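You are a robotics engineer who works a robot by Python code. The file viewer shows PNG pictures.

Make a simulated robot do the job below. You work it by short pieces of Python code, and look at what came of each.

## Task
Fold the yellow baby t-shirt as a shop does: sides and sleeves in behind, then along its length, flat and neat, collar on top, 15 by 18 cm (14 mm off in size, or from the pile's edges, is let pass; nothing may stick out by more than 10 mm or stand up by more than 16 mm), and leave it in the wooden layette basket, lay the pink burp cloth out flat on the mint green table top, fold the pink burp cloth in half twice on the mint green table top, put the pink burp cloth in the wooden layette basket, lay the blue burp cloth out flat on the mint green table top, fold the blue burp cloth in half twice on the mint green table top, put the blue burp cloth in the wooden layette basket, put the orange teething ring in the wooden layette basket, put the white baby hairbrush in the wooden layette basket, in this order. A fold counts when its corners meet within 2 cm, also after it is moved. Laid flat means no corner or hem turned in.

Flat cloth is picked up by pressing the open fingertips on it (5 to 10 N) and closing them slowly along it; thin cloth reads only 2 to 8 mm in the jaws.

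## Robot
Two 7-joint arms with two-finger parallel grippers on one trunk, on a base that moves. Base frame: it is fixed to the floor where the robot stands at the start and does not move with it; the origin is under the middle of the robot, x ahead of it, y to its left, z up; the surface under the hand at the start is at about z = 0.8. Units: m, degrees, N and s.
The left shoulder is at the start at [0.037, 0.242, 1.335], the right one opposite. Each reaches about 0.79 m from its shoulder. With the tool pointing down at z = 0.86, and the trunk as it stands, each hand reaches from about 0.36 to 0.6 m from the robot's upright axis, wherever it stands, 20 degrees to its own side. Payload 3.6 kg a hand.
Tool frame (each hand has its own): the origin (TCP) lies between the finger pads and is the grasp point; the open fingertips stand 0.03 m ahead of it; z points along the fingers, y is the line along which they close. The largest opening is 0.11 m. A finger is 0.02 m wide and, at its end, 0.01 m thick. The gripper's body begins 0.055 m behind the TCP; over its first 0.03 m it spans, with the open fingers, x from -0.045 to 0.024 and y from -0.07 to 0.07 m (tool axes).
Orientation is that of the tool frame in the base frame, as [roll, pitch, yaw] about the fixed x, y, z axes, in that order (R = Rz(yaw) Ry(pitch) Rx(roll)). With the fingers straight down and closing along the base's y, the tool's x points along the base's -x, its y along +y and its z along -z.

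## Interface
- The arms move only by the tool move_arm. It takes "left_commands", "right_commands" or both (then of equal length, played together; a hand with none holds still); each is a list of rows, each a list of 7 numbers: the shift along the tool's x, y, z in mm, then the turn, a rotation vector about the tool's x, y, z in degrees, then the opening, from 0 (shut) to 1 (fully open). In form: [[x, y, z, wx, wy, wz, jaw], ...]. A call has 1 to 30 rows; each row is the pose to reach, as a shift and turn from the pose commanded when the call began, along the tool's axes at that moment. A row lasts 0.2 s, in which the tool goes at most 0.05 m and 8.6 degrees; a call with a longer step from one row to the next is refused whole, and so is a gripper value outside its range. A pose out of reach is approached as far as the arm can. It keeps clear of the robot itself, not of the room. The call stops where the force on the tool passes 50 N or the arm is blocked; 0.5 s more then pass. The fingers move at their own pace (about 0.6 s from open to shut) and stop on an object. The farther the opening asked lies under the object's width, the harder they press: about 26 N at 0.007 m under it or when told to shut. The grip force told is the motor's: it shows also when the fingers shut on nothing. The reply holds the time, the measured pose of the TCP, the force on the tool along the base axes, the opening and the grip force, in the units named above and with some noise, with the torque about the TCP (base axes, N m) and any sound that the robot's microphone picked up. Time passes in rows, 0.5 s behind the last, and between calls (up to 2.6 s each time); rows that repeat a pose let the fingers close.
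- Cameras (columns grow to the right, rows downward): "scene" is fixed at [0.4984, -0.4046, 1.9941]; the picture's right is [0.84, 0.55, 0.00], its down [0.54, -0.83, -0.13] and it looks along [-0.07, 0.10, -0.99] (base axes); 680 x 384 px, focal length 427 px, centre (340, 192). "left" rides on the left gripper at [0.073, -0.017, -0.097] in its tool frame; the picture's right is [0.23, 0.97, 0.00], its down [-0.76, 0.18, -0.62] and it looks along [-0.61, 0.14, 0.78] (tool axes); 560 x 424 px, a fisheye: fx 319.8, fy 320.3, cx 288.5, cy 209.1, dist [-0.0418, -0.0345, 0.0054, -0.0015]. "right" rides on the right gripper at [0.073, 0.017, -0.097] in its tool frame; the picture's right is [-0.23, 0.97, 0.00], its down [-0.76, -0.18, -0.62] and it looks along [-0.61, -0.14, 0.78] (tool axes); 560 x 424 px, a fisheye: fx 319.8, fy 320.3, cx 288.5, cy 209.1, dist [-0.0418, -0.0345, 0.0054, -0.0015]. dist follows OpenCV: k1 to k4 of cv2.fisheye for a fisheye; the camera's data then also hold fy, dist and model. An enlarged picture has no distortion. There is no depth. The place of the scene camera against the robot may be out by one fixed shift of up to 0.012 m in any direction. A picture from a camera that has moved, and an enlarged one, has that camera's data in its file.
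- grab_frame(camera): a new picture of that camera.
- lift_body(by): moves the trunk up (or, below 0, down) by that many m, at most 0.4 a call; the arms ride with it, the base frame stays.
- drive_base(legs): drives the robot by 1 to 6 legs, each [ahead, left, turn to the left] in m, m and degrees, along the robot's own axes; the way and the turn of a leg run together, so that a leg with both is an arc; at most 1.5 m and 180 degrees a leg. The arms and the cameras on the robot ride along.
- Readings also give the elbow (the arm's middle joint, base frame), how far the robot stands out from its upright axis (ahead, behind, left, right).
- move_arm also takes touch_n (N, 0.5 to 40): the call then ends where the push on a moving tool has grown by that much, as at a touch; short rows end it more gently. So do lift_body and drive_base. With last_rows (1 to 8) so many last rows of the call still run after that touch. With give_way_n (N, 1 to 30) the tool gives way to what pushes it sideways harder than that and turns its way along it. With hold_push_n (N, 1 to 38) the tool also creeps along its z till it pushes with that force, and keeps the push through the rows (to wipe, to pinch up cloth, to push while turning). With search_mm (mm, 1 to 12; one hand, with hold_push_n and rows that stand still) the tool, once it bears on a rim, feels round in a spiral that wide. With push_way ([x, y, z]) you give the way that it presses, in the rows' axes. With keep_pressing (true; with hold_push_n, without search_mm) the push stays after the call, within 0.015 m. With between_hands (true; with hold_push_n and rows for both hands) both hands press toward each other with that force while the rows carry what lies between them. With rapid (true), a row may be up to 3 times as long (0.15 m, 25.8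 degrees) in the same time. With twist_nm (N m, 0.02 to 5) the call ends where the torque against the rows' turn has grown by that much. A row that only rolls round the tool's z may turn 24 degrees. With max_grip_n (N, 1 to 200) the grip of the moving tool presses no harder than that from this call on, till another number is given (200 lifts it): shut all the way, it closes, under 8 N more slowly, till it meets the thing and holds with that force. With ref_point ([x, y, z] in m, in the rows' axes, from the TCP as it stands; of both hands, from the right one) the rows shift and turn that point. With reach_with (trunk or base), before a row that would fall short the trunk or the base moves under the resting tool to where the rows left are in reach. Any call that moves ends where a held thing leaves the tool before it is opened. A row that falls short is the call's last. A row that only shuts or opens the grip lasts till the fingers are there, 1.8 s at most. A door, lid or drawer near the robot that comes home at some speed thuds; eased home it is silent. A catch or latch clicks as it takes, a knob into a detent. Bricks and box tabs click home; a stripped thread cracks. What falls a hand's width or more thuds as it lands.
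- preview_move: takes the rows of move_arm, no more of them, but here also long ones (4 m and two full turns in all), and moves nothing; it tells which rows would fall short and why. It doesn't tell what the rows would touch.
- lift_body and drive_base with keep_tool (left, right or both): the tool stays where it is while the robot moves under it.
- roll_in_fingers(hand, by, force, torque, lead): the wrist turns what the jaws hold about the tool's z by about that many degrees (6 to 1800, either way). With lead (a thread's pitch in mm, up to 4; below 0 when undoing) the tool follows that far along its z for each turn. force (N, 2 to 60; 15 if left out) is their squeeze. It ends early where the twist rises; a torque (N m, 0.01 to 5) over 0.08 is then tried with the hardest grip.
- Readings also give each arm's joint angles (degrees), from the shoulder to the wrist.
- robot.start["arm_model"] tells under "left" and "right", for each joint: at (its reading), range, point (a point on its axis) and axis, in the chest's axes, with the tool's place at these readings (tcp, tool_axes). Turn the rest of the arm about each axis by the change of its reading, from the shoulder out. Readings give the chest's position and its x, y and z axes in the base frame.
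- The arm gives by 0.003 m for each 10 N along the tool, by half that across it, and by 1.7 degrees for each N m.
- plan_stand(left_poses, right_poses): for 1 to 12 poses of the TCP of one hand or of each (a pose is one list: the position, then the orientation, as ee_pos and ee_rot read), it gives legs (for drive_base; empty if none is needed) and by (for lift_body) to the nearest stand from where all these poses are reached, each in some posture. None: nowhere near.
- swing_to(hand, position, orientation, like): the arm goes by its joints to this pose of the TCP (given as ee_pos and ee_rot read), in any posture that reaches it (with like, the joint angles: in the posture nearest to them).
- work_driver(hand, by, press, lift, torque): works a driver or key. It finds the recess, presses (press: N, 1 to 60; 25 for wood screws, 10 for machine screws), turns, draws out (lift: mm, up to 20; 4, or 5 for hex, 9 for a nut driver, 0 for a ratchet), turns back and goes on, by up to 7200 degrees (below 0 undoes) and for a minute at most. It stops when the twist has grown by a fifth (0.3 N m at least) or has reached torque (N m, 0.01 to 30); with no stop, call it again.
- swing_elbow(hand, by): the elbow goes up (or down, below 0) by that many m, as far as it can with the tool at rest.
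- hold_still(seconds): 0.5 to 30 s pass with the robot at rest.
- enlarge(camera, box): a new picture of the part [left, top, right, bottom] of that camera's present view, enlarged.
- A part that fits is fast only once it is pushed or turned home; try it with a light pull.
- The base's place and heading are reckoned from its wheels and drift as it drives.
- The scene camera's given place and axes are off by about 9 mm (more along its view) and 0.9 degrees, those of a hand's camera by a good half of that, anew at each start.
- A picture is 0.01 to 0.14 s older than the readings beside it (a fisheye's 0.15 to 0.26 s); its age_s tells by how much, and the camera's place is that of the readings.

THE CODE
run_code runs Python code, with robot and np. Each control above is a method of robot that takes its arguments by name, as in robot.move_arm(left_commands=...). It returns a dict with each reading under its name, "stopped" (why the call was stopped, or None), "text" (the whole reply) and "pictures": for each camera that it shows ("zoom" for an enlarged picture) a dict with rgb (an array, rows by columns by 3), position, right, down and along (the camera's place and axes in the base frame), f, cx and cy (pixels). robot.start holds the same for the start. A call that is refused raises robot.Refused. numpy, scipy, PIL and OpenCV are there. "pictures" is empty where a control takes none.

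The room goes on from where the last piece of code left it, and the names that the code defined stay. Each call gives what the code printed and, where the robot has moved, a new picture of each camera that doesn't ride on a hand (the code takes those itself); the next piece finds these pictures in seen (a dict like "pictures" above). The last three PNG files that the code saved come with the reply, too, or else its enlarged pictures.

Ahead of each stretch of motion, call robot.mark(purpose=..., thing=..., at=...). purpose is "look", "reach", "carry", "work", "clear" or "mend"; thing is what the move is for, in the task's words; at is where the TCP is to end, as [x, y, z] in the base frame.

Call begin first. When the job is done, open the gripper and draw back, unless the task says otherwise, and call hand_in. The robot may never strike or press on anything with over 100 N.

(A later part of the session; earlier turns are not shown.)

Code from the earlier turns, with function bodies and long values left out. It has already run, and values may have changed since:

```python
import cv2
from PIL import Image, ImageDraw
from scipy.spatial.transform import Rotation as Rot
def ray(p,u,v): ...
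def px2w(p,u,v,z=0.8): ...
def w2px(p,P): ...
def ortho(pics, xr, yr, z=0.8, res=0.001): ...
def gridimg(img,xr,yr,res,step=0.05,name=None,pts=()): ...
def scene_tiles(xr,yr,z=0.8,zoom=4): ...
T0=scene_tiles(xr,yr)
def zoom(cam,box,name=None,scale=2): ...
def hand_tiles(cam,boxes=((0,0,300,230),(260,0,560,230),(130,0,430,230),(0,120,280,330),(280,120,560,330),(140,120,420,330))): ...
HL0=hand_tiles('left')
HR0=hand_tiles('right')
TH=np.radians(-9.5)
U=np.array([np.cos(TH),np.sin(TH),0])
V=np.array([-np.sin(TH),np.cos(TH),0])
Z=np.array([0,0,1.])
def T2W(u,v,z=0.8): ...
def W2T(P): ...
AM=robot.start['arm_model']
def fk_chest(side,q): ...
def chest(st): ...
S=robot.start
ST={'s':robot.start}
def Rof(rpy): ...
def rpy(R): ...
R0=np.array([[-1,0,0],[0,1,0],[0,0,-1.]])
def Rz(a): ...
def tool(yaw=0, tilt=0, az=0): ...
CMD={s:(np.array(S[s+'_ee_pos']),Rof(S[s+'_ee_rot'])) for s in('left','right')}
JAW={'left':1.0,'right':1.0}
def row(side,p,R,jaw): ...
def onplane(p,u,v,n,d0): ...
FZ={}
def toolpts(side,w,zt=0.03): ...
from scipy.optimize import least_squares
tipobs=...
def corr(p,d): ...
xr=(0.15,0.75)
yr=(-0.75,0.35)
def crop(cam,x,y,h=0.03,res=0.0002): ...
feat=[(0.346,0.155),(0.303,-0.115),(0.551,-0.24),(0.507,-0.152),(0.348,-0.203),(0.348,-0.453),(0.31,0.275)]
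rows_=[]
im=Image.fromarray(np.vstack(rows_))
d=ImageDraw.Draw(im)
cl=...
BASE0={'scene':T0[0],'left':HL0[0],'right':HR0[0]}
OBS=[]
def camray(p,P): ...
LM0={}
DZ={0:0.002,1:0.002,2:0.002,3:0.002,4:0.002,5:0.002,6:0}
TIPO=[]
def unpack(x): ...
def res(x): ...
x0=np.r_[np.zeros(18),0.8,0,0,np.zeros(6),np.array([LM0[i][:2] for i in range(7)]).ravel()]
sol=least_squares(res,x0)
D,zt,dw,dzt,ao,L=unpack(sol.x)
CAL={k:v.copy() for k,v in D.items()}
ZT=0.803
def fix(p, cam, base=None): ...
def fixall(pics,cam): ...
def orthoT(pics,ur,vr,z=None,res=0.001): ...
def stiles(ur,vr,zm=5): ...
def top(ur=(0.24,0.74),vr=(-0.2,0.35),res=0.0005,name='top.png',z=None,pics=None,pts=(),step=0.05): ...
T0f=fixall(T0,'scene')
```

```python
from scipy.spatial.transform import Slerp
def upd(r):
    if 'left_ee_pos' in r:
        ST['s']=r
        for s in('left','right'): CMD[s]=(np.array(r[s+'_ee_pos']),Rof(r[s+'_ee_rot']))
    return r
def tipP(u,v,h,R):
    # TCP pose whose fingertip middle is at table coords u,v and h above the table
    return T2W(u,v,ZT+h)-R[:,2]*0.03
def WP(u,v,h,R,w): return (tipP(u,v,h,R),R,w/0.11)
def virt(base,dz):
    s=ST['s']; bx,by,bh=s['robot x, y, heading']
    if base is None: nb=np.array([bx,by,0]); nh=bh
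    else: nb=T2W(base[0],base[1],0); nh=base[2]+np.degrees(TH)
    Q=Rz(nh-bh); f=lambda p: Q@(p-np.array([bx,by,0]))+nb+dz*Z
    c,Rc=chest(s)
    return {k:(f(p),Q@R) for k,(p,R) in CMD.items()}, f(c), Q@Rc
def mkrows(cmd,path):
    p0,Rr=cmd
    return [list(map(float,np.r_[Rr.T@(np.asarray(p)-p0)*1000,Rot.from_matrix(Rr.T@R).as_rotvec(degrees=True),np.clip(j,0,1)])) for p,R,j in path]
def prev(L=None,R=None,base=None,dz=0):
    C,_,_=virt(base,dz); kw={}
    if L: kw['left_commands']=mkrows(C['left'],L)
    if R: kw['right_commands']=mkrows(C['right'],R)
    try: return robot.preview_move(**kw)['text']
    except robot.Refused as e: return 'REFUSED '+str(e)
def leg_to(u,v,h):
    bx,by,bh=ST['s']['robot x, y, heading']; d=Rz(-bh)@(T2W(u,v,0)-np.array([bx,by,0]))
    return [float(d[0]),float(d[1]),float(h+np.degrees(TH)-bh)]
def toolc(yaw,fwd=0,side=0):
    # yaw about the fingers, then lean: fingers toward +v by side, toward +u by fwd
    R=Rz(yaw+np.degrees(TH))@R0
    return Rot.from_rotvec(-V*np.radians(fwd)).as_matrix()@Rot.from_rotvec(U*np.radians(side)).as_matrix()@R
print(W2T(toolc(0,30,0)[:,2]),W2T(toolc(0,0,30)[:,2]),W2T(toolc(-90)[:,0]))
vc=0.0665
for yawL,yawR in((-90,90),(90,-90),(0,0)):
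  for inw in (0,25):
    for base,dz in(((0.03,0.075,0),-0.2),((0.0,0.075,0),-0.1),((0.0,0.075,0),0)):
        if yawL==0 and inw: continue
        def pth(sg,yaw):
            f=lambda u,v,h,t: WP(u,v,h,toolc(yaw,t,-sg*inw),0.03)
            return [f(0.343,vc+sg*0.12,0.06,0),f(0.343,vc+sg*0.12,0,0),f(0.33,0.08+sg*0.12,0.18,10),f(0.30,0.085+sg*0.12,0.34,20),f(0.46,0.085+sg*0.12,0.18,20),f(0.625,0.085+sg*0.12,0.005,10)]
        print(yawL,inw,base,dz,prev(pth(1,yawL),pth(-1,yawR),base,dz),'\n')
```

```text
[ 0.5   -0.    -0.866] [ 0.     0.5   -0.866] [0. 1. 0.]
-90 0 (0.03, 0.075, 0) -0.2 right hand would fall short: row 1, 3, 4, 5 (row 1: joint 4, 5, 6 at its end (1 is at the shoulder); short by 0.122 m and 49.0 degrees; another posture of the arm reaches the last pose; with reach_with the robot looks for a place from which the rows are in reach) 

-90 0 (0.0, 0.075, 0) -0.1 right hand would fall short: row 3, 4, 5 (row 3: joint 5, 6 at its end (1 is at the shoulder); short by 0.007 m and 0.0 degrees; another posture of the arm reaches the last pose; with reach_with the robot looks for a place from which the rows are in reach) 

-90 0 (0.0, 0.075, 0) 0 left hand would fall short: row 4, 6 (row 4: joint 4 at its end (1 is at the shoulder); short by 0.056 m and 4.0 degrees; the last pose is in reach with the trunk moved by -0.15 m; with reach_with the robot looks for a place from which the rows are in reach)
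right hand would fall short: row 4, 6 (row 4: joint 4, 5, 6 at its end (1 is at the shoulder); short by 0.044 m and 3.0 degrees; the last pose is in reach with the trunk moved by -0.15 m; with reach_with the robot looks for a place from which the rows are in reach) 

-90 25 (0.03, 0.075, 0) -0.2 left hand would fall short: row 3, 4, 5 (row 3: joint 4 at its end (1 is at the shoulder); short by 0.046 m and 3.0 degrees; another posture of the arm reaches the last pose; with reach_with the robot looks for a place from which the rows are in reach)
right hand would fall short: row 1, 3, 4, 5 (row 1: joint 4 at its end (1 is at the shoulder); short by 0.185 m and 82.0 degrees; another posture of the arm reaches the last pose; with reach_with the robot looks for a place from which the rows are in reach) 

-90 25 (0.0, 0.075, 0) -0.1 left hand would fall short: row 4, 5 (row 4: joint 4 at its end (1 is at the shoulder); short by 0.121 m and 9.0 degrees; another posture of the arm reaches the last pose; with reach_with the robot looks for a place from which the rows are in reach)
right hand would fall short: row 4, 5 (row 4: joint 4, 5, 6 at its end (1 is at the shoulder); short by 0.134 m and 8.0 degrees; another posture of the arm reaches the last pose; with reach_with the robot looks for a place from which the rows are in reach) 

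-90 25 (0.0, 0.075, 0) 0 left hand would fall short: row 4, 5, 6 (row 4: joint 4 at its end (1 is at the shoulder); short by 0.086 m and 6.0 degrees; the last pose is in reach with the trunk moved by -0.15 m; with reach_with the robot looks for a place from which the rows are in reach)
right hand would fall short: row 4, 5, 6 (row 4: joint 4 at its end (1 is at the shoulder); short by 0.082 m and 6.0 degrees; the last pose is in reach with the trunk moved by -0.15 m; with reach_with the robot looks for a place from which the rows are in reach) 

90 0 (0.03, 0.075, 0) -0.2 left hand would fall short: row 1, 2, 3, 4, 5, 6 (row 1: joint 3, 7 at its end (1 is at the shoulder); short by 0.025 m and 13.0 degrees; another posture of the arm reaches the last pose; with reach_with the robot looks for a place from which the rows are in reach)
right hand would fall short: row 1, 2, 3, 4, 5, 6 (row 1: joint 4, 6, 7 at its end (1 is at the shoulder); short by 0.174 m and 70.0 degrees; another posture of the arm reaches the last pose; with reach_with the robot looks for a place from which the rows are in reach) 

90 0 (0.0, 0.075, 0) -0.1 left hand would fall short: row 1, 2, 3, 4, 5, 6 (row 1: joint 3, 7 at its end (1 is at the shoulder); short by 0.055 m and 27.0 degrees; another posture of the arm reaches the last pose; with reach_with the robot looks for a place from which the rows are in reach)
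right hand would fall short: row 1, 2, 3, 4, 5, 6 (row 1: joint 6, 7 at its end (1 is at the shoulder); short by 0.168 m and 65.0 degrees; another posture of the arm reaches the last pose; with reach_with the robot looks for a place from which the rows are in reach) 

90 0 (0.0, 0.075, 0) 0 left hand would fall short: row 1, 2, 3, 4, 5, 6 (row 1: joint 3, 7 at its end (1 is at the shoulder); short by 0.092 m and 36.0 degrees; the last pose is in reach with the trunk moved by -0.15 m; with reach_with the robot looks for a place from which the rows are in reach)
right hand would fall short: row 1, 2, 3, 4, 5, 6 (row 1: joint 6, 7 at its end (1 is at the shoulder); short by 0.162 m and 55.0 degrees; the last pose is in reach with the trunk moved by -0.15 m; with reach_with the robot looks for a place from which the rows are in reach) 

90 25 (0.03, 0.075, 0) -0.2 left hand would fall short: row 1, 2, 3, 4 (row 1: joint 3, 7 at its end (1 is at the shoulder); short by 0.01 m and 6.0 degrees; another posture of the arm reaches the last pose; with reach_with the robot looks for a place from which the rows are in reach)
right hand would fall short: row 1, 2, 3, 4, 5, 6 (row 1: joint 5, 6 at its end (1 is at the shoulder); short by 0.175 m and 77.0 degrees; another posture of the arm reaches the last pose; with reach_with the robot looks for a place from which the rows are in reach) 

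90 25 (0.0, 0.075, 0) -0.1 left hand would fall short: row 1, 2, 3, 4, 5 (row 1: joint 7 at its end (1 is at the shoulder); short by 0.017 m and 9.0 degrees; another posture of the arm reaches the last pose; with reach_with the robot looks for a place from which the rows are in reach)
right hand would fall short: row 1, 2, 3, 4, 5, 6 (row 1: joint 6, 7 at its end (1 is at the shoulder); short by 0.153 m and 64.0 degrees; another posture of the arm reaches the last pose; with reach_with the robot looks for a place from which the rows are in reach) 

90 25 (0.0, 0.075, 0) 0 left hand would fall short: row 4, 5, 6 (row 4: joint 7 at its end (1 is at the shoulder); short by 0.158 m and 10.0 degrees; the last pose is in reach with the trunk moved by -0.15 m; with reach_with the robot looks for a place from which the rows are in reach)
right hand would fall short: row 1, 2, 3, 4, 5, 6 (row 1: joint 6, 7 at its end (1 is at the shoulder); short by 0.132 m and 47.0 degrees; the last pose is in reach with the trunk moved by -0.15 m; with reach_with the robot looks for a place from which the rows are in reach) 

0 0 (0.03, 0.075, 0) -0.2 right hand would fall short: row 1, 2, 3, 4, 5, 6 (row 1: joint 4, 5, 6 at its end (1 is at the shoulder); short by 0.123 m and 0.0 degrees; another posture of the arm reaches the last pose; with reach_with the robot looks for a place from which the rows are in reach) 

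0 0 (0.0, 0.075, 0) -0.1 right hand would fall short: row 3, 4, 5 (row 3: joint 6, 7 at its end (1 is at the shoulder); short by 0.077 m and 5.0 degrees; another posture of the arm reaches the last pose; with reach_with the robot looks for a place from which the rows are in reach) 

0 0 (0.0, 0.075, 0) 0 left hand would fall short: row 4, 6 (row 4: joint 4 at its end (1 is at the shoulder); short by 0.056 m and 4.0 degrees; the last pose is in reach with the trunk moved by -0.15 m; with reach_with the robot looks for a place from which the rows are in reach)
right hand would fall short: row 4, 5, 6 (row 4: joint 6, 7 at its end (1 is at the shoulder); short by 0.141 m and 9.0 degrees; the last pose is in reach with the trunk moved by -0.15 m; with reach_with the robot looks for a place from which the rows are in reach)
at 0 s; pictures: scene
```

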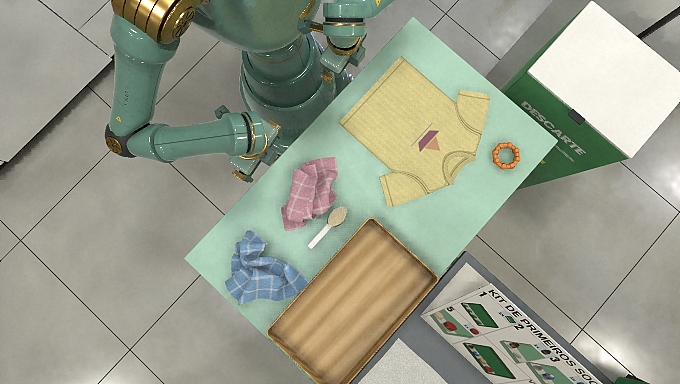

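```python
LIM=np.array(AM['left']['range']); MIR=np.diag([1,-1,1.])
SH=np.array([0.0196,0.2418,0.0003]); EL=np.array([0.029,0,-0.312]); FA=np.array([-0.029,0,-0.288]); A6=np.array([0,-0.866,0.5])
def RV(ax,ang): return Rot.from_rotvec(np.outer(np.atleast_1d(ang),ax)).as_matrix()
PSI=np.radians(np.arange(-60,181,4.))
def ik_all(side,p,R,c,Rc):
    pc=Rc.T@(p-c); Rt=Rc.T@R
    if side=='right': pc=MIR@pc; Rt=MIR@Rt@MIR
    W=pc-0.19*Rt[:,2]; d=W-SH; L=np.linalg.norm(d)
    le,lf=np.linalg.norm(EL),np.linalg.norm(FA)
    cs=(L*L-le*le-lf*lf)/(2*le*lf)
    if abs(cs)>1: return None
    q4=np.arccos(cs)+np.arctan2(0.029,0.312)+np.arctan2(0.029,0.288)
    R4=RV([0,-1,0],q4)[0]; wl=EL+R4@FA
    a=wl/L; b=EL-(EL@a)*a; b/=np.linalg.norm(b); Fl=np.stack([a,b,np.cross(a,b)],1)
    n=d/L; dn=-Z-(-Z@n)*n; dn/=np.linalg.norm(dn); ot=np.cross(n,dn)
    if ot@np.cross(np.array([1,0,0]),-Z)*1<0 and False: ot=-ot
    bb=np.cos(PSI)[:,None]*dn+np.sin(PSI)[:,None]*ot
    Fw=np.stack([np.tile(n,(len(PSI),1)),bb,np.cross(n,bb)],2); Rs=Fw@Fl.T
    e=Rot.from_matrix(Rs).as_euler('YXZ'); q1,q2,q3=-e[:,0],e[:,1],e[:,2]
    Rw=np.transpose(Rs@R4,(0,2,1))@(Rt@R0.T)
    c6=(Rw[:,2,2]-0.25)/0.75; out=[]
    for sg in(-1,1):
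        q6=sg*np.arccos(np.clip(c6,-1,1)); R6=RV(A6,q6); z6=R6[:,:,2]
        q5=np.arctan2(Rw[:,1,2],Rw[:,0,2])-np.arctan2(z6[:,1],z6[:,0]); q5=(q5+np.pi)%(2*np.pi)-np.pi
        R7=np.transpose(RV(Z,q5)@R6,(0,2,1))@Rw; q7=np.arctan2(R7[:,1,0],R7[:,0,0])
        out.append(np.degrees(np.stack([q1,q2,q3,np.full_like(q1,q4),q5,q6,q7],1)))
    E=SH+Rs@EL
    if side=='right': E=E@MIR
    return np.array(out),E@Rc.T+c
def margin(q): return np.minimum(q-LIM[:,0],LIM[:,1]-q).min(-1)
for s in('left','right'):
    c,Rc=chest(S); q,E=ik_all(s,*CMD[s],c,Rc); i=np.argmin(np.linalg.norm(E-S[s+'_elbow'],axis=1))
    print(s,np.degrees(PSI[i]),q[:,i],S[s+'_joint angles'],E[i])
def corridor(side,path,base=None,dz=0,emin=0.90,show=True):
    _,c,Rc=virt(base,dz); out=[]
    for p,R,j in path:
        r=ik_all(side,p,R,c,Rc)
        if r is None: out.append('   out of reach'); continue
        q,E=r; s=''
        for b in(0,1):
            m=margin(q[b]); m=np.where(E[:,2]>emin,m,-99); ok=np.where(m>3)[0]
            if len(ok):
                i=np.argmax(m); s+=f" b{'-+'[b]} psi {np.degrees(PSI[ok[0]]):4.0f}..{np.degrees(PSI[ok[-1]]):4.0f} best {np.degrees(PSI[i]):4.0f} m{m[i]:3.0f} q={np.round(q[b,i]).astype(int)} |"
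            else: s+=f" b{'-+'[b]} none (q4={q[b,0,3]:.0f}) |"
        out.append(s)
    if show: print('\n'.join(out))
def pth(sg,yaw,inw,t=(0,0,10,20,20,10)):
    f=lambda u,v,h,t: WP(u,v,h,toolc(yaw,t,-sg*inw),0.03)
    return [f(0.343,vc+sg*0.12,0.06,t[0]),f(0.343,vc+sg*0.12,0,t[1]),f(0.33,0.08+sg*0.12,0.18,t[2]),f(0.30,0.085+sg*0.12,0.34,t[3]),f(0.46,0.085+sg*0.12,0.18,t[4]),f(0.625,0.085+sg*0.12,0.005,t[5])]
for yaw in(-90,0,90,180):
    print(yaw); corridor('left',pth(1,yaw,0),(0.0,0.075,0),-0.15)
```

```text
left 68.0 [[  64.9188    2.7331  -85.2997  108.8115  109.7698 -127.0224  147.6716]
 [  64.9188    2.7331  -85.2997  108.8115 -160.4187  127.0224 -122.5169]] [64.7, 2.8, -85.1, 109.0, 109.9, -127.5, 148.0] [0.3152 0.2275 1.1908]
right 48.00000000000001 [[ -12.4714   42.2182    8.0295  142.9271  124.5497 -163.4806  106.2936]
 [ -12.4714   42.2182    8.0295  142.9271  156.9352  163.4806  138.6791]] [-12.6, 42.1, 8.2, 143.0, 156.5, 164.0, 138.1] [ 0.005  -0.4547  1.1067]
-90
 b- psi   48.. 140 best   60 m 23 q=[  51   30  -64  121  113 -139   41] | b+ psi   48.. 128 best   88 m 23 q=[  78   35  -95  121 -139  103  146] |
 b- psi   36.. 136 best   52 m 28 q=[  39   28  -60  116   97 -135   29] | b+ psi   36.. 120 best   92 m 22 q=[  76   33 -103  116 -140   92  150] |
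 b- psi   68.. 152 best   68 m  8 q=[  70   33  -63  136  138 -151   66] | b+ psi   72.. 124 best   76 m  8 q=[  78   36  -71  136 -153  135  134] |
 b- psi   88.. 140 best   92 m  7 q=[ 112   36  -67  137  155 -133   63] | b+ psi   80.. 140 best   84 m  7 q=[ 104   33  -59  137 -136  148  136] |
 b- psi   52.. 144 best   68 m 27 q=[  71   33  -64  117  108 -133   31] | b+ psi   52.. 144 best  100 m 27 q=[ 103   36 -101  117 -133   95  144] |
 b- psi  -28.. 140 best   88 m 32 q=[ 77   9 -91  41  99 -80 -31] | b+ psi  -28.. 140 best   88 m 32 q=[  77    9  -91   41 -127   80  103] |
0
 b- psi   48.. 140 best   60 m 23 q=[  51   30  -64  121  113 -139  131] | b+ psi   72.. 140 best   88 m 23 q=[  78   35  -95  121 -139  103 -124] |
 b- psi   36.. 136 best   52 m 28 q=[  39   28  -60  116   97 -135  119] | b+ psi   72.. 136 best  100 m 28 q=[  83   31 -111  116 -134   84 -114] |
 b- psi   68.. 152 best   68 m  8 q=[  70   33  -63  136  138 -151  156] | b+ psi   72.. 152 best   76 m  8 q=[  78   36  -71  136 -153  135 -136] |
 b- psi   88.. 140 best   92 m  7 q=[ 112   36  -67  137  155 -133  153] | b+ psi   80.. 140 best   84 m  7 q=[ 104   33  -59  137 -136  148 -134] |
 b- psi   52.. 144 best   68 m 27 q=[  71   33  -64  117  108 -133  121] | b+ psi   76.. 144 best  100 m 27 q=[ 103   36 -101  117 -133   95 -126] |
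 b- psi  -28.. 140 best   88 m 32 q=[ 77   9 -91  41  99 -80  59] | b+ psi  -28.. 140 best    0 m 13 q=[ 56 -10  -6  41 145 103 159] |
90
 b- psi   48.. 140 best   60 m 23 q=[  51   30  -64  121  113 -139 -139] | b+ psi   48.. 140 best   88 m 23 q=[  78   35  -95  121 -139  103  -34] |
 b- psi   36.. 136 best   48 m 22 q=[  36   26  -56  116   98 -140 -150] | b+ psi   36.. 136 best  100 m 28 q=[  83   31 -111  116 -134   84  -24] |
 b- psi   68.. 152 best   68 m  8 q=[  70   33  -63  136  138 -151 -114] | b+ psi   72.. 152 best   76 m  8 q=[  78   36  -71  136 -153  135  -46] |
 b- psi   88.. 140 best   92 m  7 q=[ 112   36  -67  137  155 -133 -117] | b+ psi   80.. 140 best   84 m  7 q=[ 104   33  -59  137 -136  148  -44] |
 b- psi   52.. 136 best   64 m 25 q=[  68   31  -60  117  109 -138 -147] | b+ psi   52.. 144 best  100 m 27 q=[ 103   36 -101  117 -133   95  -36] |
 b- psi  -28.. 140 best  116 m 27 q=[  86    6 -118   41  120  -68  145] | b+ psi  -28.. 140 best   88 m 32 q=[  77    9  -91   41 -127   80  -77] |
180
 b- psi   48.. 140 best   60 m 23 q=[  51   30  -64  121  113 -139  -49] | b+ psi   48.. 140 best   88 m 23 q=[  78   35  -95  121 -139  103   56] |
 b- psi   36.. 136 best   52 m 28 q=[  39   28  -60  116   97 -135  -61] | b+ psi   36.. 136 best  100 m 28 q=[  83   31 -111  116 -134   84   66] |
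 b- psi   68.. 152 best   68 m  8 q=[  70   33  -63  136  138 -151  -24] | b+ psi   72.. 152 best   76 m  8 q=[  78   36  -71  136 -153  135   44] |
 b- psi   88.. 140 best   92 m  7 q=[ 112   36  -67  137  155 -133  -27] | b+ psi   80.. 140 best   84 m  7 q=[ 104   33  -59  137 -136  148   46] |
 b- psi   52.. 144 best   68 m 27 q=[  71   33  -64  117  108 -133  -59] | b+ psi   52.. 144 best  100 m 27 q=[ 103   36 -101  117 -133   95   54] |
 b- psi  -28.. 140 best   88 m 32 q=[  77    9  -91   41   99  -80 -121] | b+ psi  -28.. 140 best   88 m 32 q=[  77    9  -91   41 -127   80   13] |
at 0 s; pictures: none, as the robot has not moved
```

```python
def brief(r):
    print('t',r.get('clock'),'stopped:',r['stopped'])
    for s in('left','right'):
        p,R=np.array(r[s+'_ee_pos']),Rof(r[s+'_ee_rot']); t=W2T(p+R[:,2]*0.03)-[0,0,ZT]
        print(f" {s}: tip uvh {np.round(t,4)} F {r[s+'_ft_force']} w {r[s+'_width']} g {r[s+'_gripper_force']} q {np.round(r[s+'_joint angles']).astype(int)} elbow {np.round(W2T(r[s+'_elbow']),2)}")
    b=r['robot x, y, heading']; print(' base',np.round(W2T(b[:2]),3),round(b[2]-np.degrees(TH),1),'chest z',r['chest position'][2])
    ex=[l for l in r['text'].split('\n') if not l.startswith(('clock','left_','right_','trunk travel','robot x','stands out','chest '))]
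    if ex: print(' ',ex)
def dens(start,wps,step=0.035,ang=7.0):
    # wps: list of (p,R,jaw); returns number of rows needed per segment
    n=[];p,R=start[:2]
    for q,Q,j in wps:
        n.append(max(1,int(np.ceil(max(np.linalg.norm(q-p)/step,np.degrees(Rot.from_matrix(R.T@Q).magnitude())/ang)-1e-6)))); p,R=q,Q
    return n
def interp(start,wps,ns):
    out=[];p,R,j0=start
    for (q,Q,j),n in zip(wps,ns):
        rv=Rot.from_matrix(R.T@Q).as_rotvec()
        for k in range(1,n+1):
            a=k/n; out.append((p+(q-p)*a,R@Rot.from_rotvec(rv*a).as_matrix(),j0+(j-j0)*a))
        p,R,j0=q,Q,j
    return out
def plan(L=None,R=None,step=0.035,ang=7.0,ns=None,C=None):
    C=C or CMD; W={'left':L,'right':R}; W={k:v for k,v in W.items() if v}
    if ns is None: ns=np.max([dens(C[k],v,step,ang) for k,v in W.items()],0)
    P={k:interp(C[k]+(JAW[k],),v,ns) for k,v in W.items()}
    return P.get('left'),P.get('right')
def run(L=None,R=None,quiet=False,**kw):
    n=len(L or R); r=None
    for i in range(0,n,30):
        a={}
        if L: a['left_commands']=mkrows(CMD['left'],L[i:i+30])
        if R: a['right_commands']=mkrows(CMD['right'],R[i:i+30])
        r=upd(robot.move_arm(**a,**kw))
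        for s,P in(('left',L),('right',R)):
            if P:
                JAW[s]=float(P[i:i+30][-1][2])
                e=np.linalg.norm(CMD[s][0]-P[i:i+30][-1][0])
                if e>0.004 and not kw: print('!! ',s,'off by',round(e,4))
        if r['stopped']: break
    if not quiet: brief(r)
    return r
def go(L=None,R=None,step=0.035,ang=7.0,ns=None,**kw):
    a,b=plan(L,R,step,ang,ns); return run(a,b,**kw)
def mark(p,t,P): robot.mark(purpose=p,thing=t,at=[float(x) for x in P])
def bestq(side,p,R,psi=60,b=0):
    c,Rc=chest(ST['s']); q,E=ik_all(side,p,R,c,Rc); i=np.argmin(abs(np.degrees(PSI)-psi)); return [float(x) for x in q[b,i]]
SHIRT='yellow baby t-shirt'
RL=toolc(-90); RR=toolc(90)
gL=WP(0.339,vc+0.12,0.19,RL,0.028); gR=WP(0.339,vc-0.12,0.19,RR,0.028)
corridor('left',[gL],(0.01,0.075,0),0); corridor('right',[gR],(0.01,0.075,0),0)
mark('reach',SHIRT,gL[0])
r=upd(robot.drive_base(legs=[leg_to(0.01,0.075,0)])); brief(r)
a,_=plan([gL],step=0.04,ang=8); print(prev(a)); 
r=run(a)
```

```text
b- psi   48.. 140 best   56 m 22 q=[  45   30  -62  122  109 -141   41] | b+ psi   72.. 116 best   88 m 22 q=[  76   35  -97  122 -142  101  148] |
 b- psi   48.. 136 best   56 m 20 q=[  43   32  -59  124  109 -141   38] | b+ psi   72.. 120 best   88 m 20 q=[  75   38  -96  124 -142  101  146] |
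t 1.4 stopped: None
 left: tip uvh [0.2958 0.0228 0.2121] F [0.2, 0.1, -0.3] w 0.11 g 0.1 q [  65    3  -85  109  110 -128  148] elbow [0.33 0.3  1.19]
 right: tip uvh [ 0.2546 -0.2534  0.2019] F [0.2, 0.3, -0.1] w 0.11 g 0.0 q [-13  42   8 143 156 164 138] elbow [ 0.02 -0.38  1.11]
 base [0.014 0.077] -0.3 chest z 1.3353
every row is in reach
t 4.3 stopped: None
 left: tip uvh [0.3389 0.1864 0.1905] F [0.0, 0.0, 0.0] w 0.028 g 0.1 q [  47   31  -65  124  108 -138   41] elbow [0.26 0.45 1.14]
 right: tip uvh [ 0.2542 -0.2541  0.202 ] F [0.0, -0.1, 0.1] w 0.11 g 0.0 q [-12  42   8 143 157 164 138] elbow [ 0.02 -0.38  1.11]
 base [0.014 0.077] -0.3 chest z 1.3347
  ["left joints allow a turn about the tool's z of: [220.0, -140.0]"]
at 4 s; pictures: scene
```

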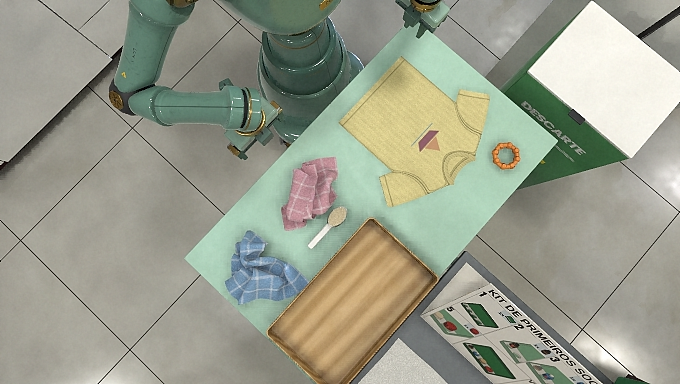

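```python
mark('reach',SHIRT,gR[0])
like=bestq('right',gR[0],gR[1],60); print(like)
try:
    r=upd(robot.swing_to(hand='right',position=list(map(float,gR[0])),orientation=list(map(float,rpy(gR[1]))),like=like)); brief(r)
except robot.Refused as e: print('refused',e)
```

```text
[46.00883156216651, 34.4129243701223, -63.681654171827645, 124.89689564309172, 107.49756641161474, -136.09544616062203, 37.38120941255668]
t 10.2 stopped: None
 left: tip uvh [0.3388 0.1862 0.1904] F [0.1, 0.0, 0.0] w 0.028 g 0.1 q [  46   31  -65  124  108 -138   41] elbow [0.26 0.45 1.14]
 right: tip uvh [ 0.3394 -0.0541  0.1895] F [-0.3, -0.2, 0.0] w 0.11 g 0.0 q [  48   35  -66  125  106 -133   36] elbow [ 0.25 -0.32  1.15]
 base [0.014 0.077] -0.3 chest z 1.3362
at 10 s; pictures: scene
```

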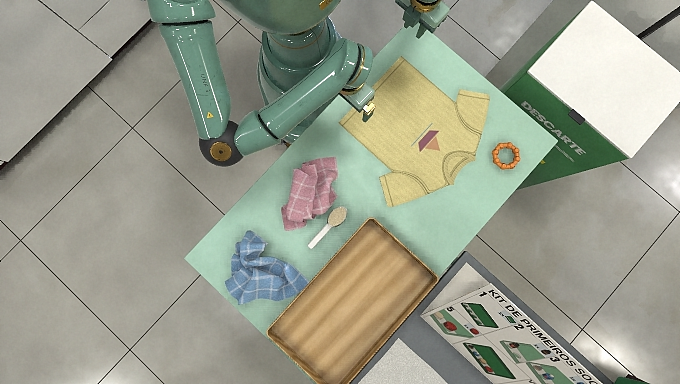

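```python
H1={s:hand_tiles(s) for s in('left','right')}
mark('reach',SHIRT,gL[0]-0.15*Z)
r=upd(robot.lift_body(by=-0.15)); brief(r)
H2={s:hand_tiles(s) for s in('left','right')}
ur=(0.27,0.42); vr=(-0.12,0.26)
ims=[np.array(gridimg(orthoT(fixall(H[s],s),ur,vr,ZT+0.002,0.0005),ur,vr,0.0005,step=0.02)) for H in(H1,H2) for s in('left','right')]
Image.fromarray(np.vstack(ims)).save('a.png')
Image.fromarray(np.hstack([H2['left'][0]['rgb'],H2['right'][0]['rgb']])).save('b.png')
```

```text
t 12.6 stopped: None
 left: tip uvh [0.3383 0.1859 0.0412] F [0.2, -0.2, -0.1] w 0.028 g 0.0 q [  79   35  -96  130  100 -106   40] elbow [0.35 0.47 1.09]
 right: tip uvh [ 0.3387 -0.0542  0.0411] F [0.0, 0.0, 0.3] w 0.11 g 0.0 q [  77   40  -94  132  100 -107   37] elbow [ 0.33 -0.34  1.09]
 base [0.014 0.077] -0.3 chest z 1.1853
at 13 s; pictures: scene, a.png, b.png
```

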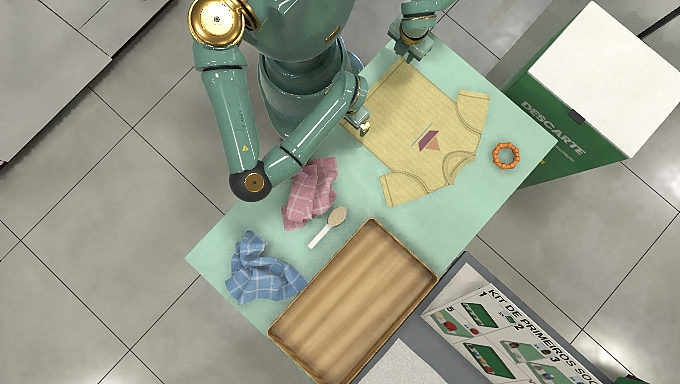

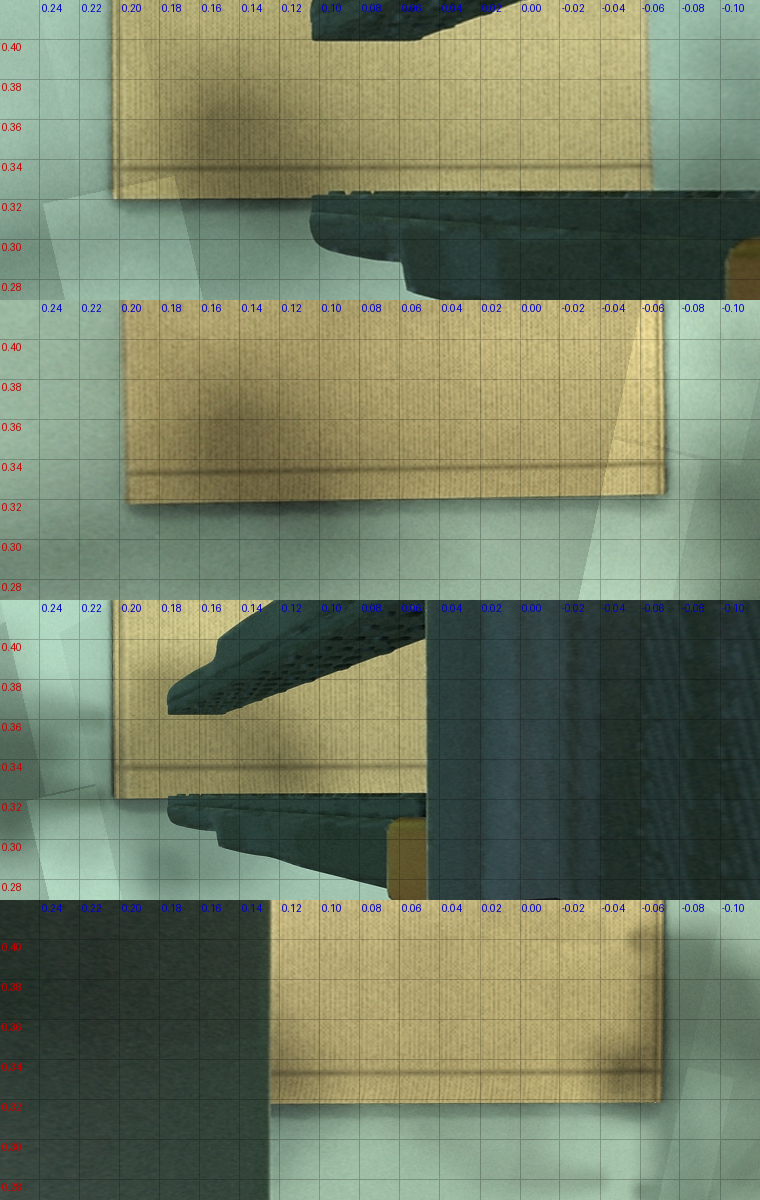

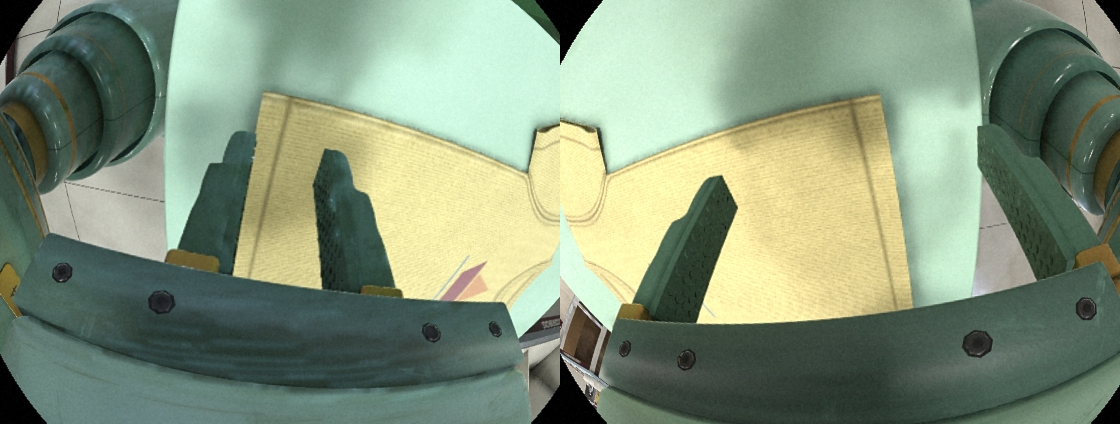

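```python
JAW['right']=1.0
a=WP(0.3395,0.188,0.012,RL,0.028); b=WP(0.338,-0.056,0.012,RR,0.028)
mark('reach',SHIRT,a[0]-0.01*Z)
r=go([WP(0.3395,0.188,0.02,RL,0.028),a],[WP(0.338,-0.056,0.02,RR,0.028),b],ns=[3,1])
def still(s,n,w=None): return [(CMD[s][0],CMD[s][1],JAW[s] if w is None else w/0.11)]*n
r=run(still('left',6),still('right',6),hold_push_n=7)
def hands(name='b.png'):
    P={s:robot.grab_frame(camera=s)['pictures'][s] for s in('left','right')}
    Image.fromarray(np.hstack([P['left']['rgb'],P['right']['rgb']])).save(name); return P
def tipsview(name='a.png',h=75):
    zs=[zoom('left',[288-h,150-h,288+h,150+h]),zoom('right',[288-h,150-h,288+h,150+h])]
    Image.fromarray(np.hstack([z['rgb'] for z in zs])).save(name); return zs
tipsview();
```

```text
t 13.8 stopped: None
 left: tip uvh [0.3403 0.1882 0.0109] F [0.3, 0.1, 0.0] w 0.028 g 0.2 q [  75   35  -97  128   94 -104   37] elbow [0.34 0.48 1.07]
 right: tip uvh [ 0.3386 -0.0556  0.0107] F [-0.2, -0.1, 0.1] w 0.0281 g 0.0 q [  73   40  -95  130   93 -104   34] elbow [ 0.32 -0.34  1.07]
 base [0.014 0.077] -0.3 chest z 1.1851
  ["left joints allow a turn about the tool's z of: [210.0, -130.0]", "right joints allow a turn about the tool's z of: [130.0, -200.0]"]
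t 15.3 stopped: None
 left: tip uvh [ 0.3405  0.1881 -0.0019] F [0.4, 0.1, 0.4] w 0.028 g 0.1 q [  73   35  -98  126   91 -103   36] elbow [0.33 0.47 1.06]
 right: tip uvh [ 0.3386 -0.0554 -0.0014] F [-0.5, -0.3, 3.8] w 0.0282 g 0.1 q [  71   40  -96  128   91 -103   33] elbow [ 0.32 -0.34  1.06]
 base [0.014 0.077] -0.3 chest z 1.1852
  ["left joints allow a turn about the tool's z of: [200.0, -130.0]", "right joints allow a turn about the tool's z of: [140.0, -200.0]"]
at 15 s; pictures: scene, a.png
```

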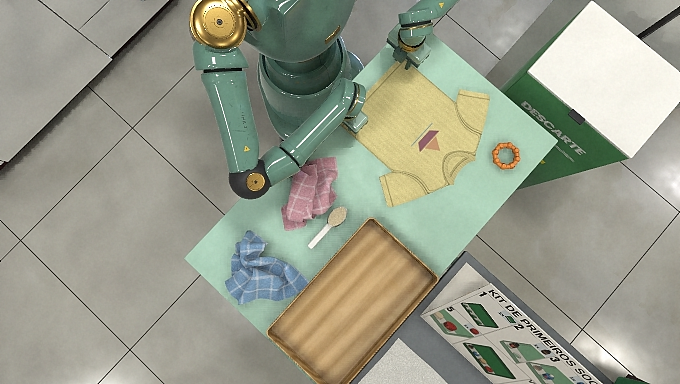

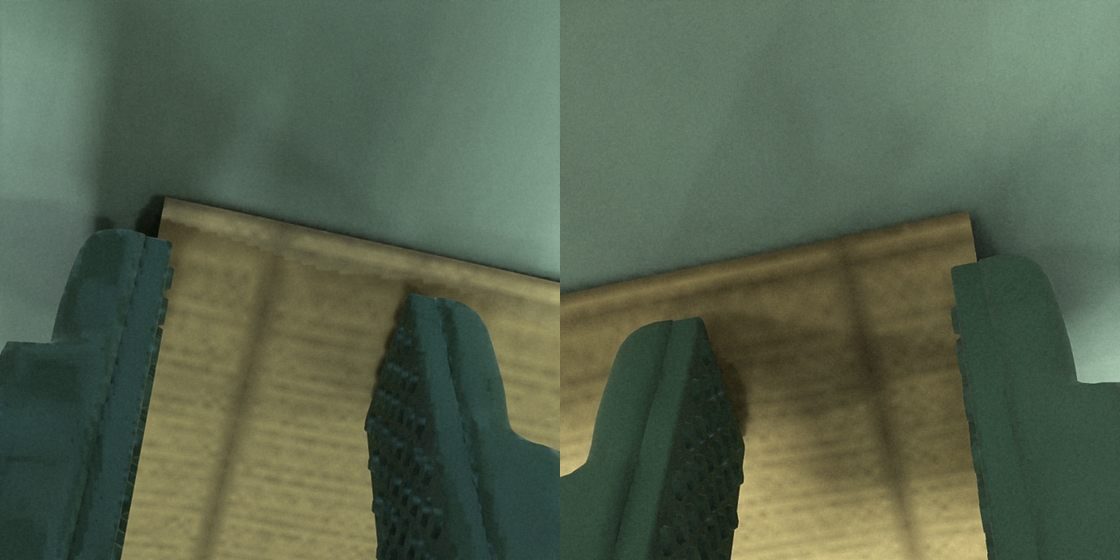

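```python
def closing(s,ws,shift=None):
    p,R=CMD[s]; w0=JAW[s]*0.11
    return [(p+(0 if shift is None else shift*(w0-w)/2),R,w/0.11) for w in ws]
ws=[0.028]*4+[0.024,0.020,0.016,0.012,0.0,0.0]
r=run(closing('left',ws),closing('right',ws),hold_push_n=7)
tipsview(); hands();
```

```text
t 23.1 stopped: None
 left: tip uvh [ 0.3402  0.1874 -0.0032] F [-0.7, 0.5, 9.5] w 0.0025 g 4.8 q [  73   35  -98  126   91 -102   36] elbow [0.33 0.47 1.06]
 right: tip uvh [ 0.3384 -0.0551 -0.0015] F [0.0, 0.5, 6.3] w 0.0038 g 25.7 q [  71   40  -96  128   90 -103   33] elbow [ 0.32 -0.34  1.06]
 base [0.014 0.077] -0.3 chest z 1.1852
  ["left joints allow a turn about the tool's z of: [200.0, -130.0]", "right joints allow a turn about the tool's z of: [140.0, -200.0]"]
at 23 s; pictures: scene, a.png, b.png
```

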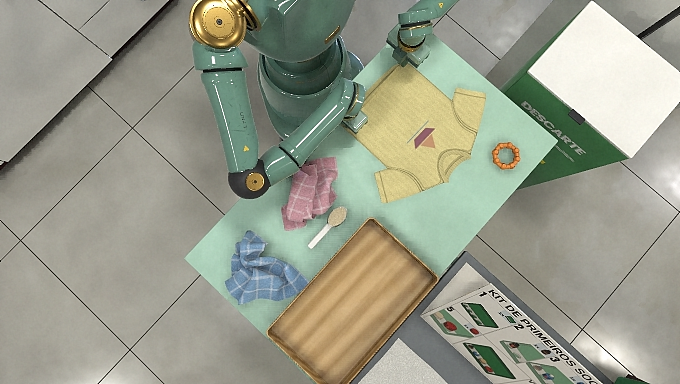

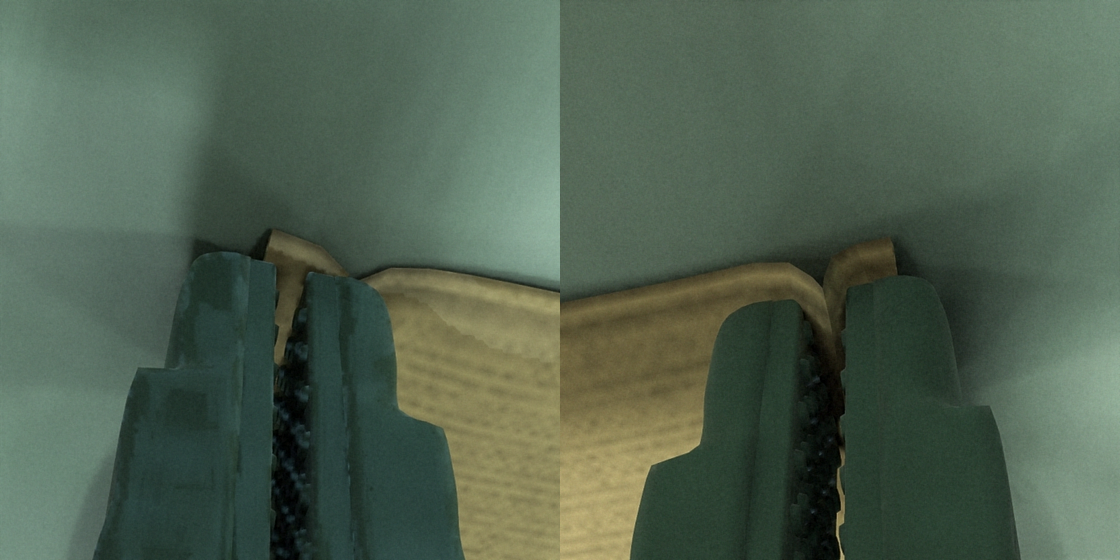

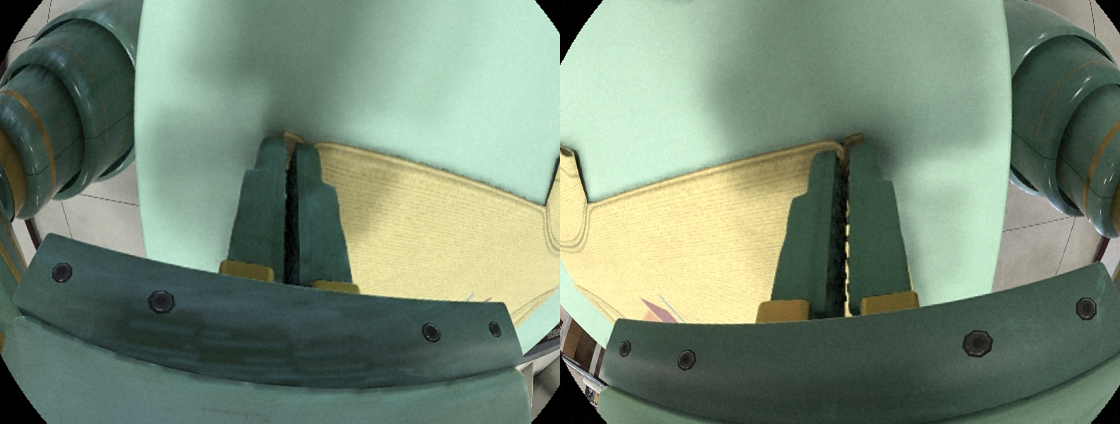

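```python
hw=0.1215
def pair(u,v,h,t,w=0,hw=hw): return WP(u,v+hw,h,toolc(-90,t),w),WP(u,v-hw,h,toolc(90,t),w)
wps=[pair(0.339,0.066,0.012,0),pair(0.335,0.069,0.06,0),pair(0.315,0.085,0.28,5),pair(0.305,0.088,0.335,5),pair(0.303,0.088,0.345,5)]
a,b=plan([w[0] for w in wps],[w[1] for w in wps],ns=[2,3,9,3,2])
print(prev(a,b))
corridor('left',[w[0] for w in wps])
```

```text
every row is in reach
 b- psi   44.. 140 best   52 m 16 q=[  40   29  -60  128  104 -146   44] | b+ psi   44.. 140 best   92 m 15 q=[  80   34 -103  128 -146   98  157] |
 b- psi   56.. 144 best   60 m 11 q=[  51   32  -65  133  118 -148   56] | b+ psi   76.. 104 best   84 m 11 q=[  76   36  -90  133 -149  113  149] |
 b- psi   88.. 144 best   88 m  5 q=[ 105   36  -67  139  158 -132   65] | b+ psi   76.. 144 best   76 m  5 q=[  94   30  -55  139 -138  155  135] |
 b- psi  112.. 136 best  124 m  5 q=[ 151   40 -101  135  159  -96   27] | b+ psi   80.. 136 best   80 m  9 q=[ 104   30  -53  135 -126  154  136] |
 b- none (q4=134) | b+ psi   80.. 136 best   84 m 10 q=[ 109   32  -55  134 -119  148  140] |
at 23 s; pictures: scene
```

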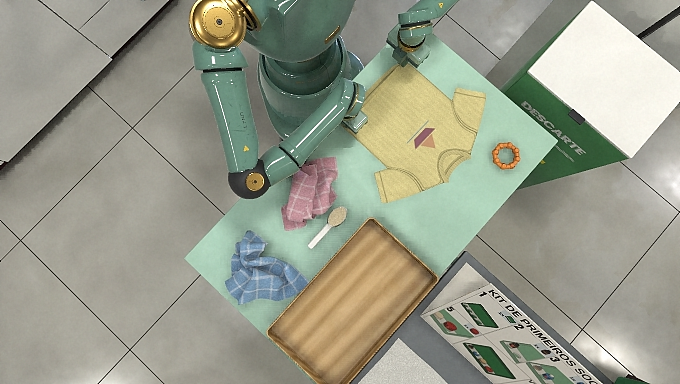

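```python
for u,t in((0.303,0),(0.303,10),(0.303,15),(0.315,10),(0.315,20),(0.33,20),(0.33,25)):
    print(u,t); corridor('left',[pair(u+0.012,0.085,0.26,t*0.75)[0],pair(u,0.088,0.345,t)[0]]); corridor('right',[pair(u+0.012,0.085,0.26,t*0.75)[1],pair(u,0.088,0.345,t)[1]])
```

```text
0.303 0
 b- psi   84.. 148 best   88 m  6 q=[ 104   37  -71  138  155 -127   59] | b+ psi   72.. 148 best   72 m  6 q=[  88   31  -55  138 -142  158  130] |
 b- none (q4=131) | b+ psi   80.. 136 best   84 m 13 q=[ 109   33  -58  131 -114  145  140] |
 b- psi   84.. 152 best   88 m  8 q=[ 103   33  -70  136  154 -128   61] | b+ psi   72.. 152 best   76 m  8 q=[  91   29  -59  136 -135  149  138] |
 b- none (q4=129) | b+ psi   80.. 140 best   84 m 15 q=[ 108   27  -57  129 -117  147  141] |
0.303 10
 b- none (q4=143) | b+ none (q4=143) |
 b- psi  112.. 136 best  128 m  6 q=[ 155   40 -100  137  158  -95   29] | b+ psi   84.. 136 best   84 m  7 q=[ 108   30  -52  137 -126  153  139] |
 b- none (q4=141) | b+ none (q4=141) |
 b- psi  112.. 144 best  128 m  7 q=[150  35 -95 135 157 -97  34] | b+ psi   84.. 144 best   88 m  9 q=[ 110   26  -56  135 -124  149  144] |
0.303 15
 b- none (q4=145) | b+ none (q4=145) |
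 b- psi  108.. 140 best  112 m  4 q=[ 134   39  -77  140  158 -115   52] | b+ psi   88.. 140 best   88 m  4 q=[ 110   30  -53  140 -126  151  142] |
 b- none (q4=144) | b+ none (q4=144) |
 b- psi  108.. 144 best  116 m  6 q=[ 135   34  -78  138  156 -112   53] | b+ psi   88.. 144 best   88 m  6 q=[ 109   24  -53  138 -133  157  141] |
0.315 10
 b- psi   80.. 148 best   80 m  3 q=[  95   33  -61  141  159 -145   75] | b+ psi   76.. 148 best   76 m  3 q=[  91   32  -58  141 -144  154  133] |
 b- psi  108.. 136 best  128 m  7 q=[ 156   39 -103  135  157  -94   26] | b+ psi   84.. 136 best   84 m  9 q=[ 108   31  -54  135 -127  152  136] |
 b- psi   80.. 152 best   84 m  5 q=[  98   31  -65  139  155 -139   72] | b+ psi   76.. 152 best   76 m  5 q=[  91   28  -58  139 -147  156  133] |
 b- psi  108.. 144 best  128 m  8 q=[151  35 -98 133 156 -96  31] | b+ psi   84.. 144 best   88 m 11 q=[ 110   27  -57  133 -124  148  142] |
0.315 20
 b- none (q4=146) | b+ none (q4=146) |
 b- none (q4=142) | b+ none (q4=142) |
 b- none (q4=144) | b+ none (q4=144) |
 b- psi  104.. 144 best  108 m  5 q=[ 126   32  -70  139  157 -125   65] | b+ psi   92.. 144 best   92 m  5 q=[ 112   25  -56  139 -134  153  142] |
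0.33 20
 b- none (q4=144) | b+ none (q4=144) |
 b- psi  100.. 140 best  100 m  4 q=[ 122   37  -67  140  159 -131   64] | b+ psi   88.. 140 best   88 m  4 q=[ 110   31  -55  140 -135  154  136] |
 b- none (q4=142) | b+ none (q4=142) |
 b- psi  100.. 144 best  104 m  7 q=[ 123   32  -69  137  156 -128   65] | b+ psi   88.. 144 best   92 m  7 q=[ 112   27  -58  137 -133  150  141] |
0.33 25
 b- none (q4=146) | b+ none (q4=146) |
 b- none (q4=143) | b+ none (q4=143) |
 b- none (q4=144) | b+ none (q4=144) |
 b- psi  100.. 144 best  100 m  3 q=[ 118   28  -63  141  161 -141   78] | b+ psi   92.. 144 best   92 m  3 q=[ 111   25  -56  141 -144  159  137] |
at 23 s; pictures: none, as the robot has not moved
```

```python
wps=[pair(0.339,0.066,0.012,0),pair(0.335,0.069,0.06,0),pair(0.322,0.085,0.27,3),pair(0.308,0.088,0.33,7),pair(0.306,0.088,0.342,8)]
a,b=plan([w[0] for w in wps],[w[1] for w in wps],ns=[2,3,9,3,2])
t=prev(a,b); print(t)
if t.startswith('every'):
    mark('work',SHIRT,a[-1][0]); r=run(a,b)
    hands(); zoom('scene',[310,0,500,170],'a.png')
```

```text
every row is in reach
t 27.4 stopped: None
 left: tip uvh [0.3069 0.2087 0.3397] F [0.3, -0.1, -0.5] w 0.0023 g 4.5 q [ 132   40  -80  136  161 -114   47] elbow [0.3  0.49 1.33]
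 right: tip uvh [ 0.3058 -0.0318  0.3396] F [-0.5, 0.3, 0.1] w 0.0037 g 26.2 q [ 131   34  -79  134  160 -114   50] elbow [ 0.32 -0.32  1.34]
 base [0.014 0.077] -0.3 chest z 1.187
  ["left joints allow a turn about the tool's z of: [220.0, -160.0]", "right joints allow a turn about the tool's z of: [160.0, -230.0]"]
at 28 s; pictures: scene, b.png, a.png
```

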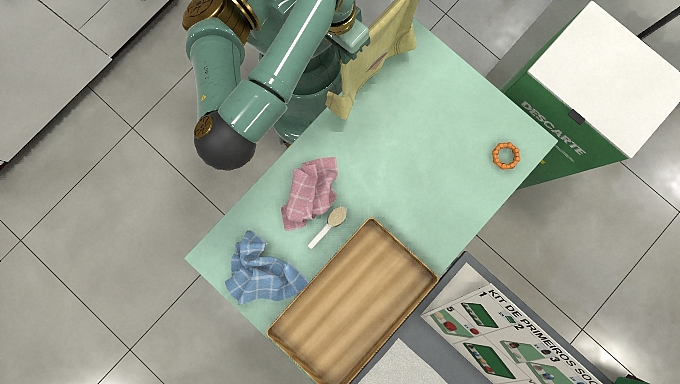

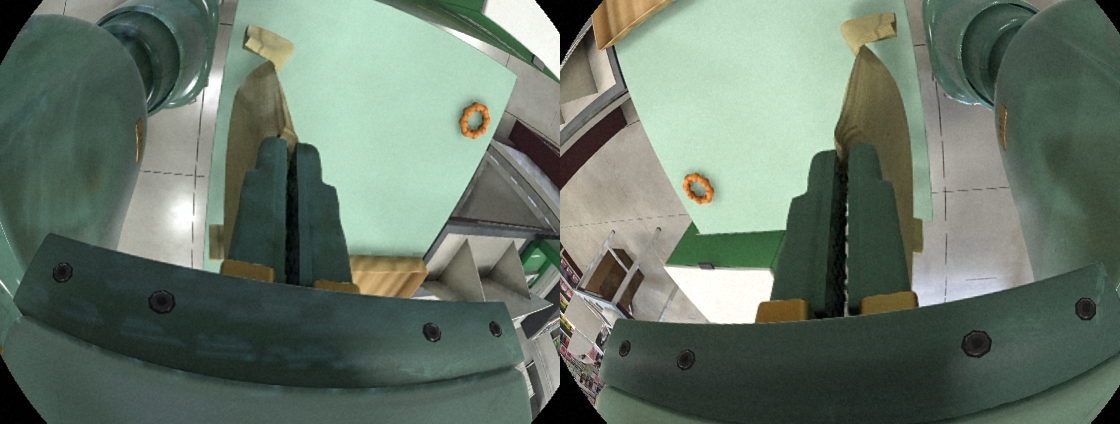

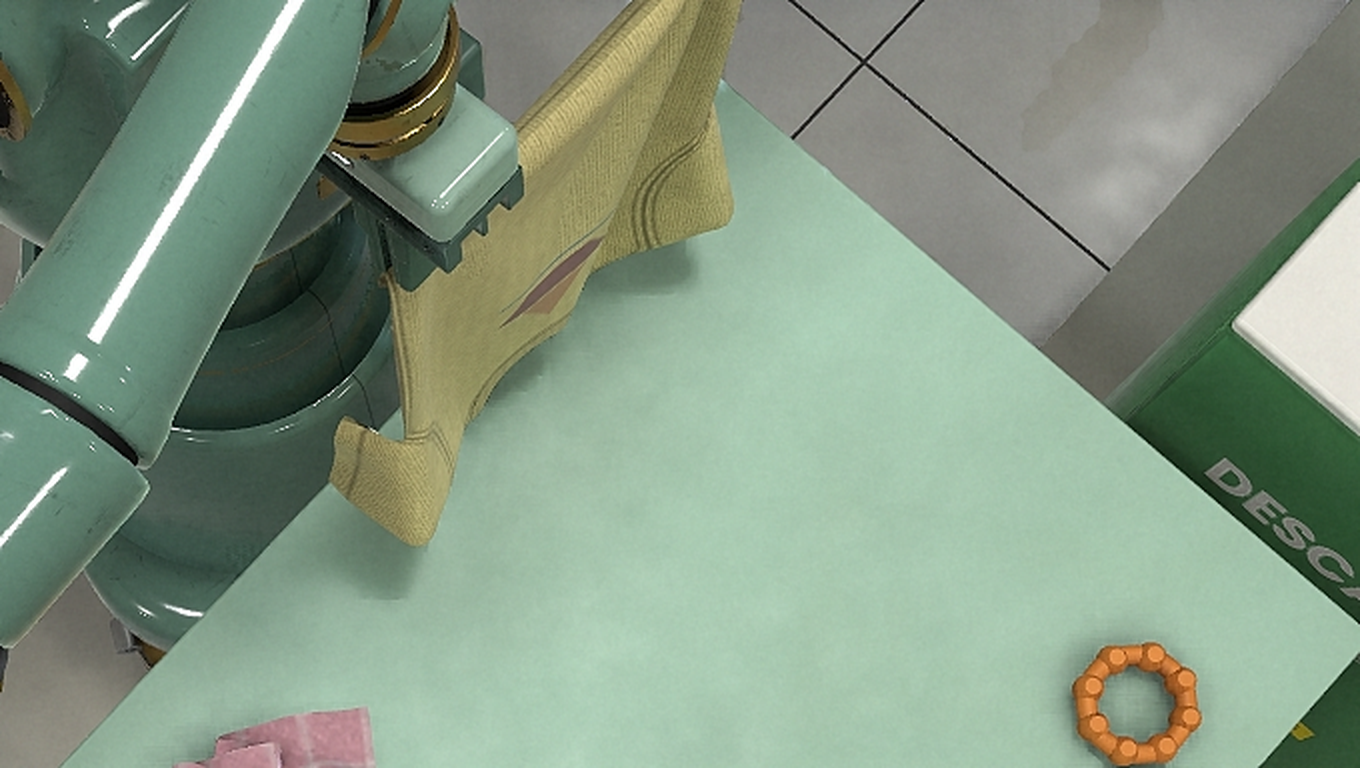

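```python
wps=[pair(0.326,0.088,0.322,9),pair(0.365,0.088,0.285,10),pair(0.47,0.088,0.175,10)]
a,b=plan([w[0] for w in wps],[w[1] for w in wps],ns=[2,3,7])
t=prev(a,b); print(t)
if t.startswith('every'):
    mark('work',SHIRT,a[-1][0]); r=run(a,b)
    hands(); zoom('scene',[310,20,500,190],'a.png')
```

```text
every row is in reach
t 33.1 stopped: None
 left: tip uvh [0.471  0.2093 0.1755] F [0.3, -0.2, -0.3] w 0.0023 g 4.0 q [  95   38  -84  118  117 -114   27] elbow [0.35 0.49 1.17]
 right: tip uvh [ 0.4711 -0.0336  0.1763] F [-0.5, 0.4, 0.4] w 0.0037 g 26.0 q [  94   34  -83  116  117 -115   30] elbow [ 0.36 -0.31  1.17]
 base [0.014 0.077] -0.3 chest z 1.1861
  ["left joints allow a turn about the tool's z of: [220.0, -180.0]", "right joints allow a turn about the tool's z of: [150.0, -230.0]"]
at 33 s; pictures: scene, b.png, a.png
```

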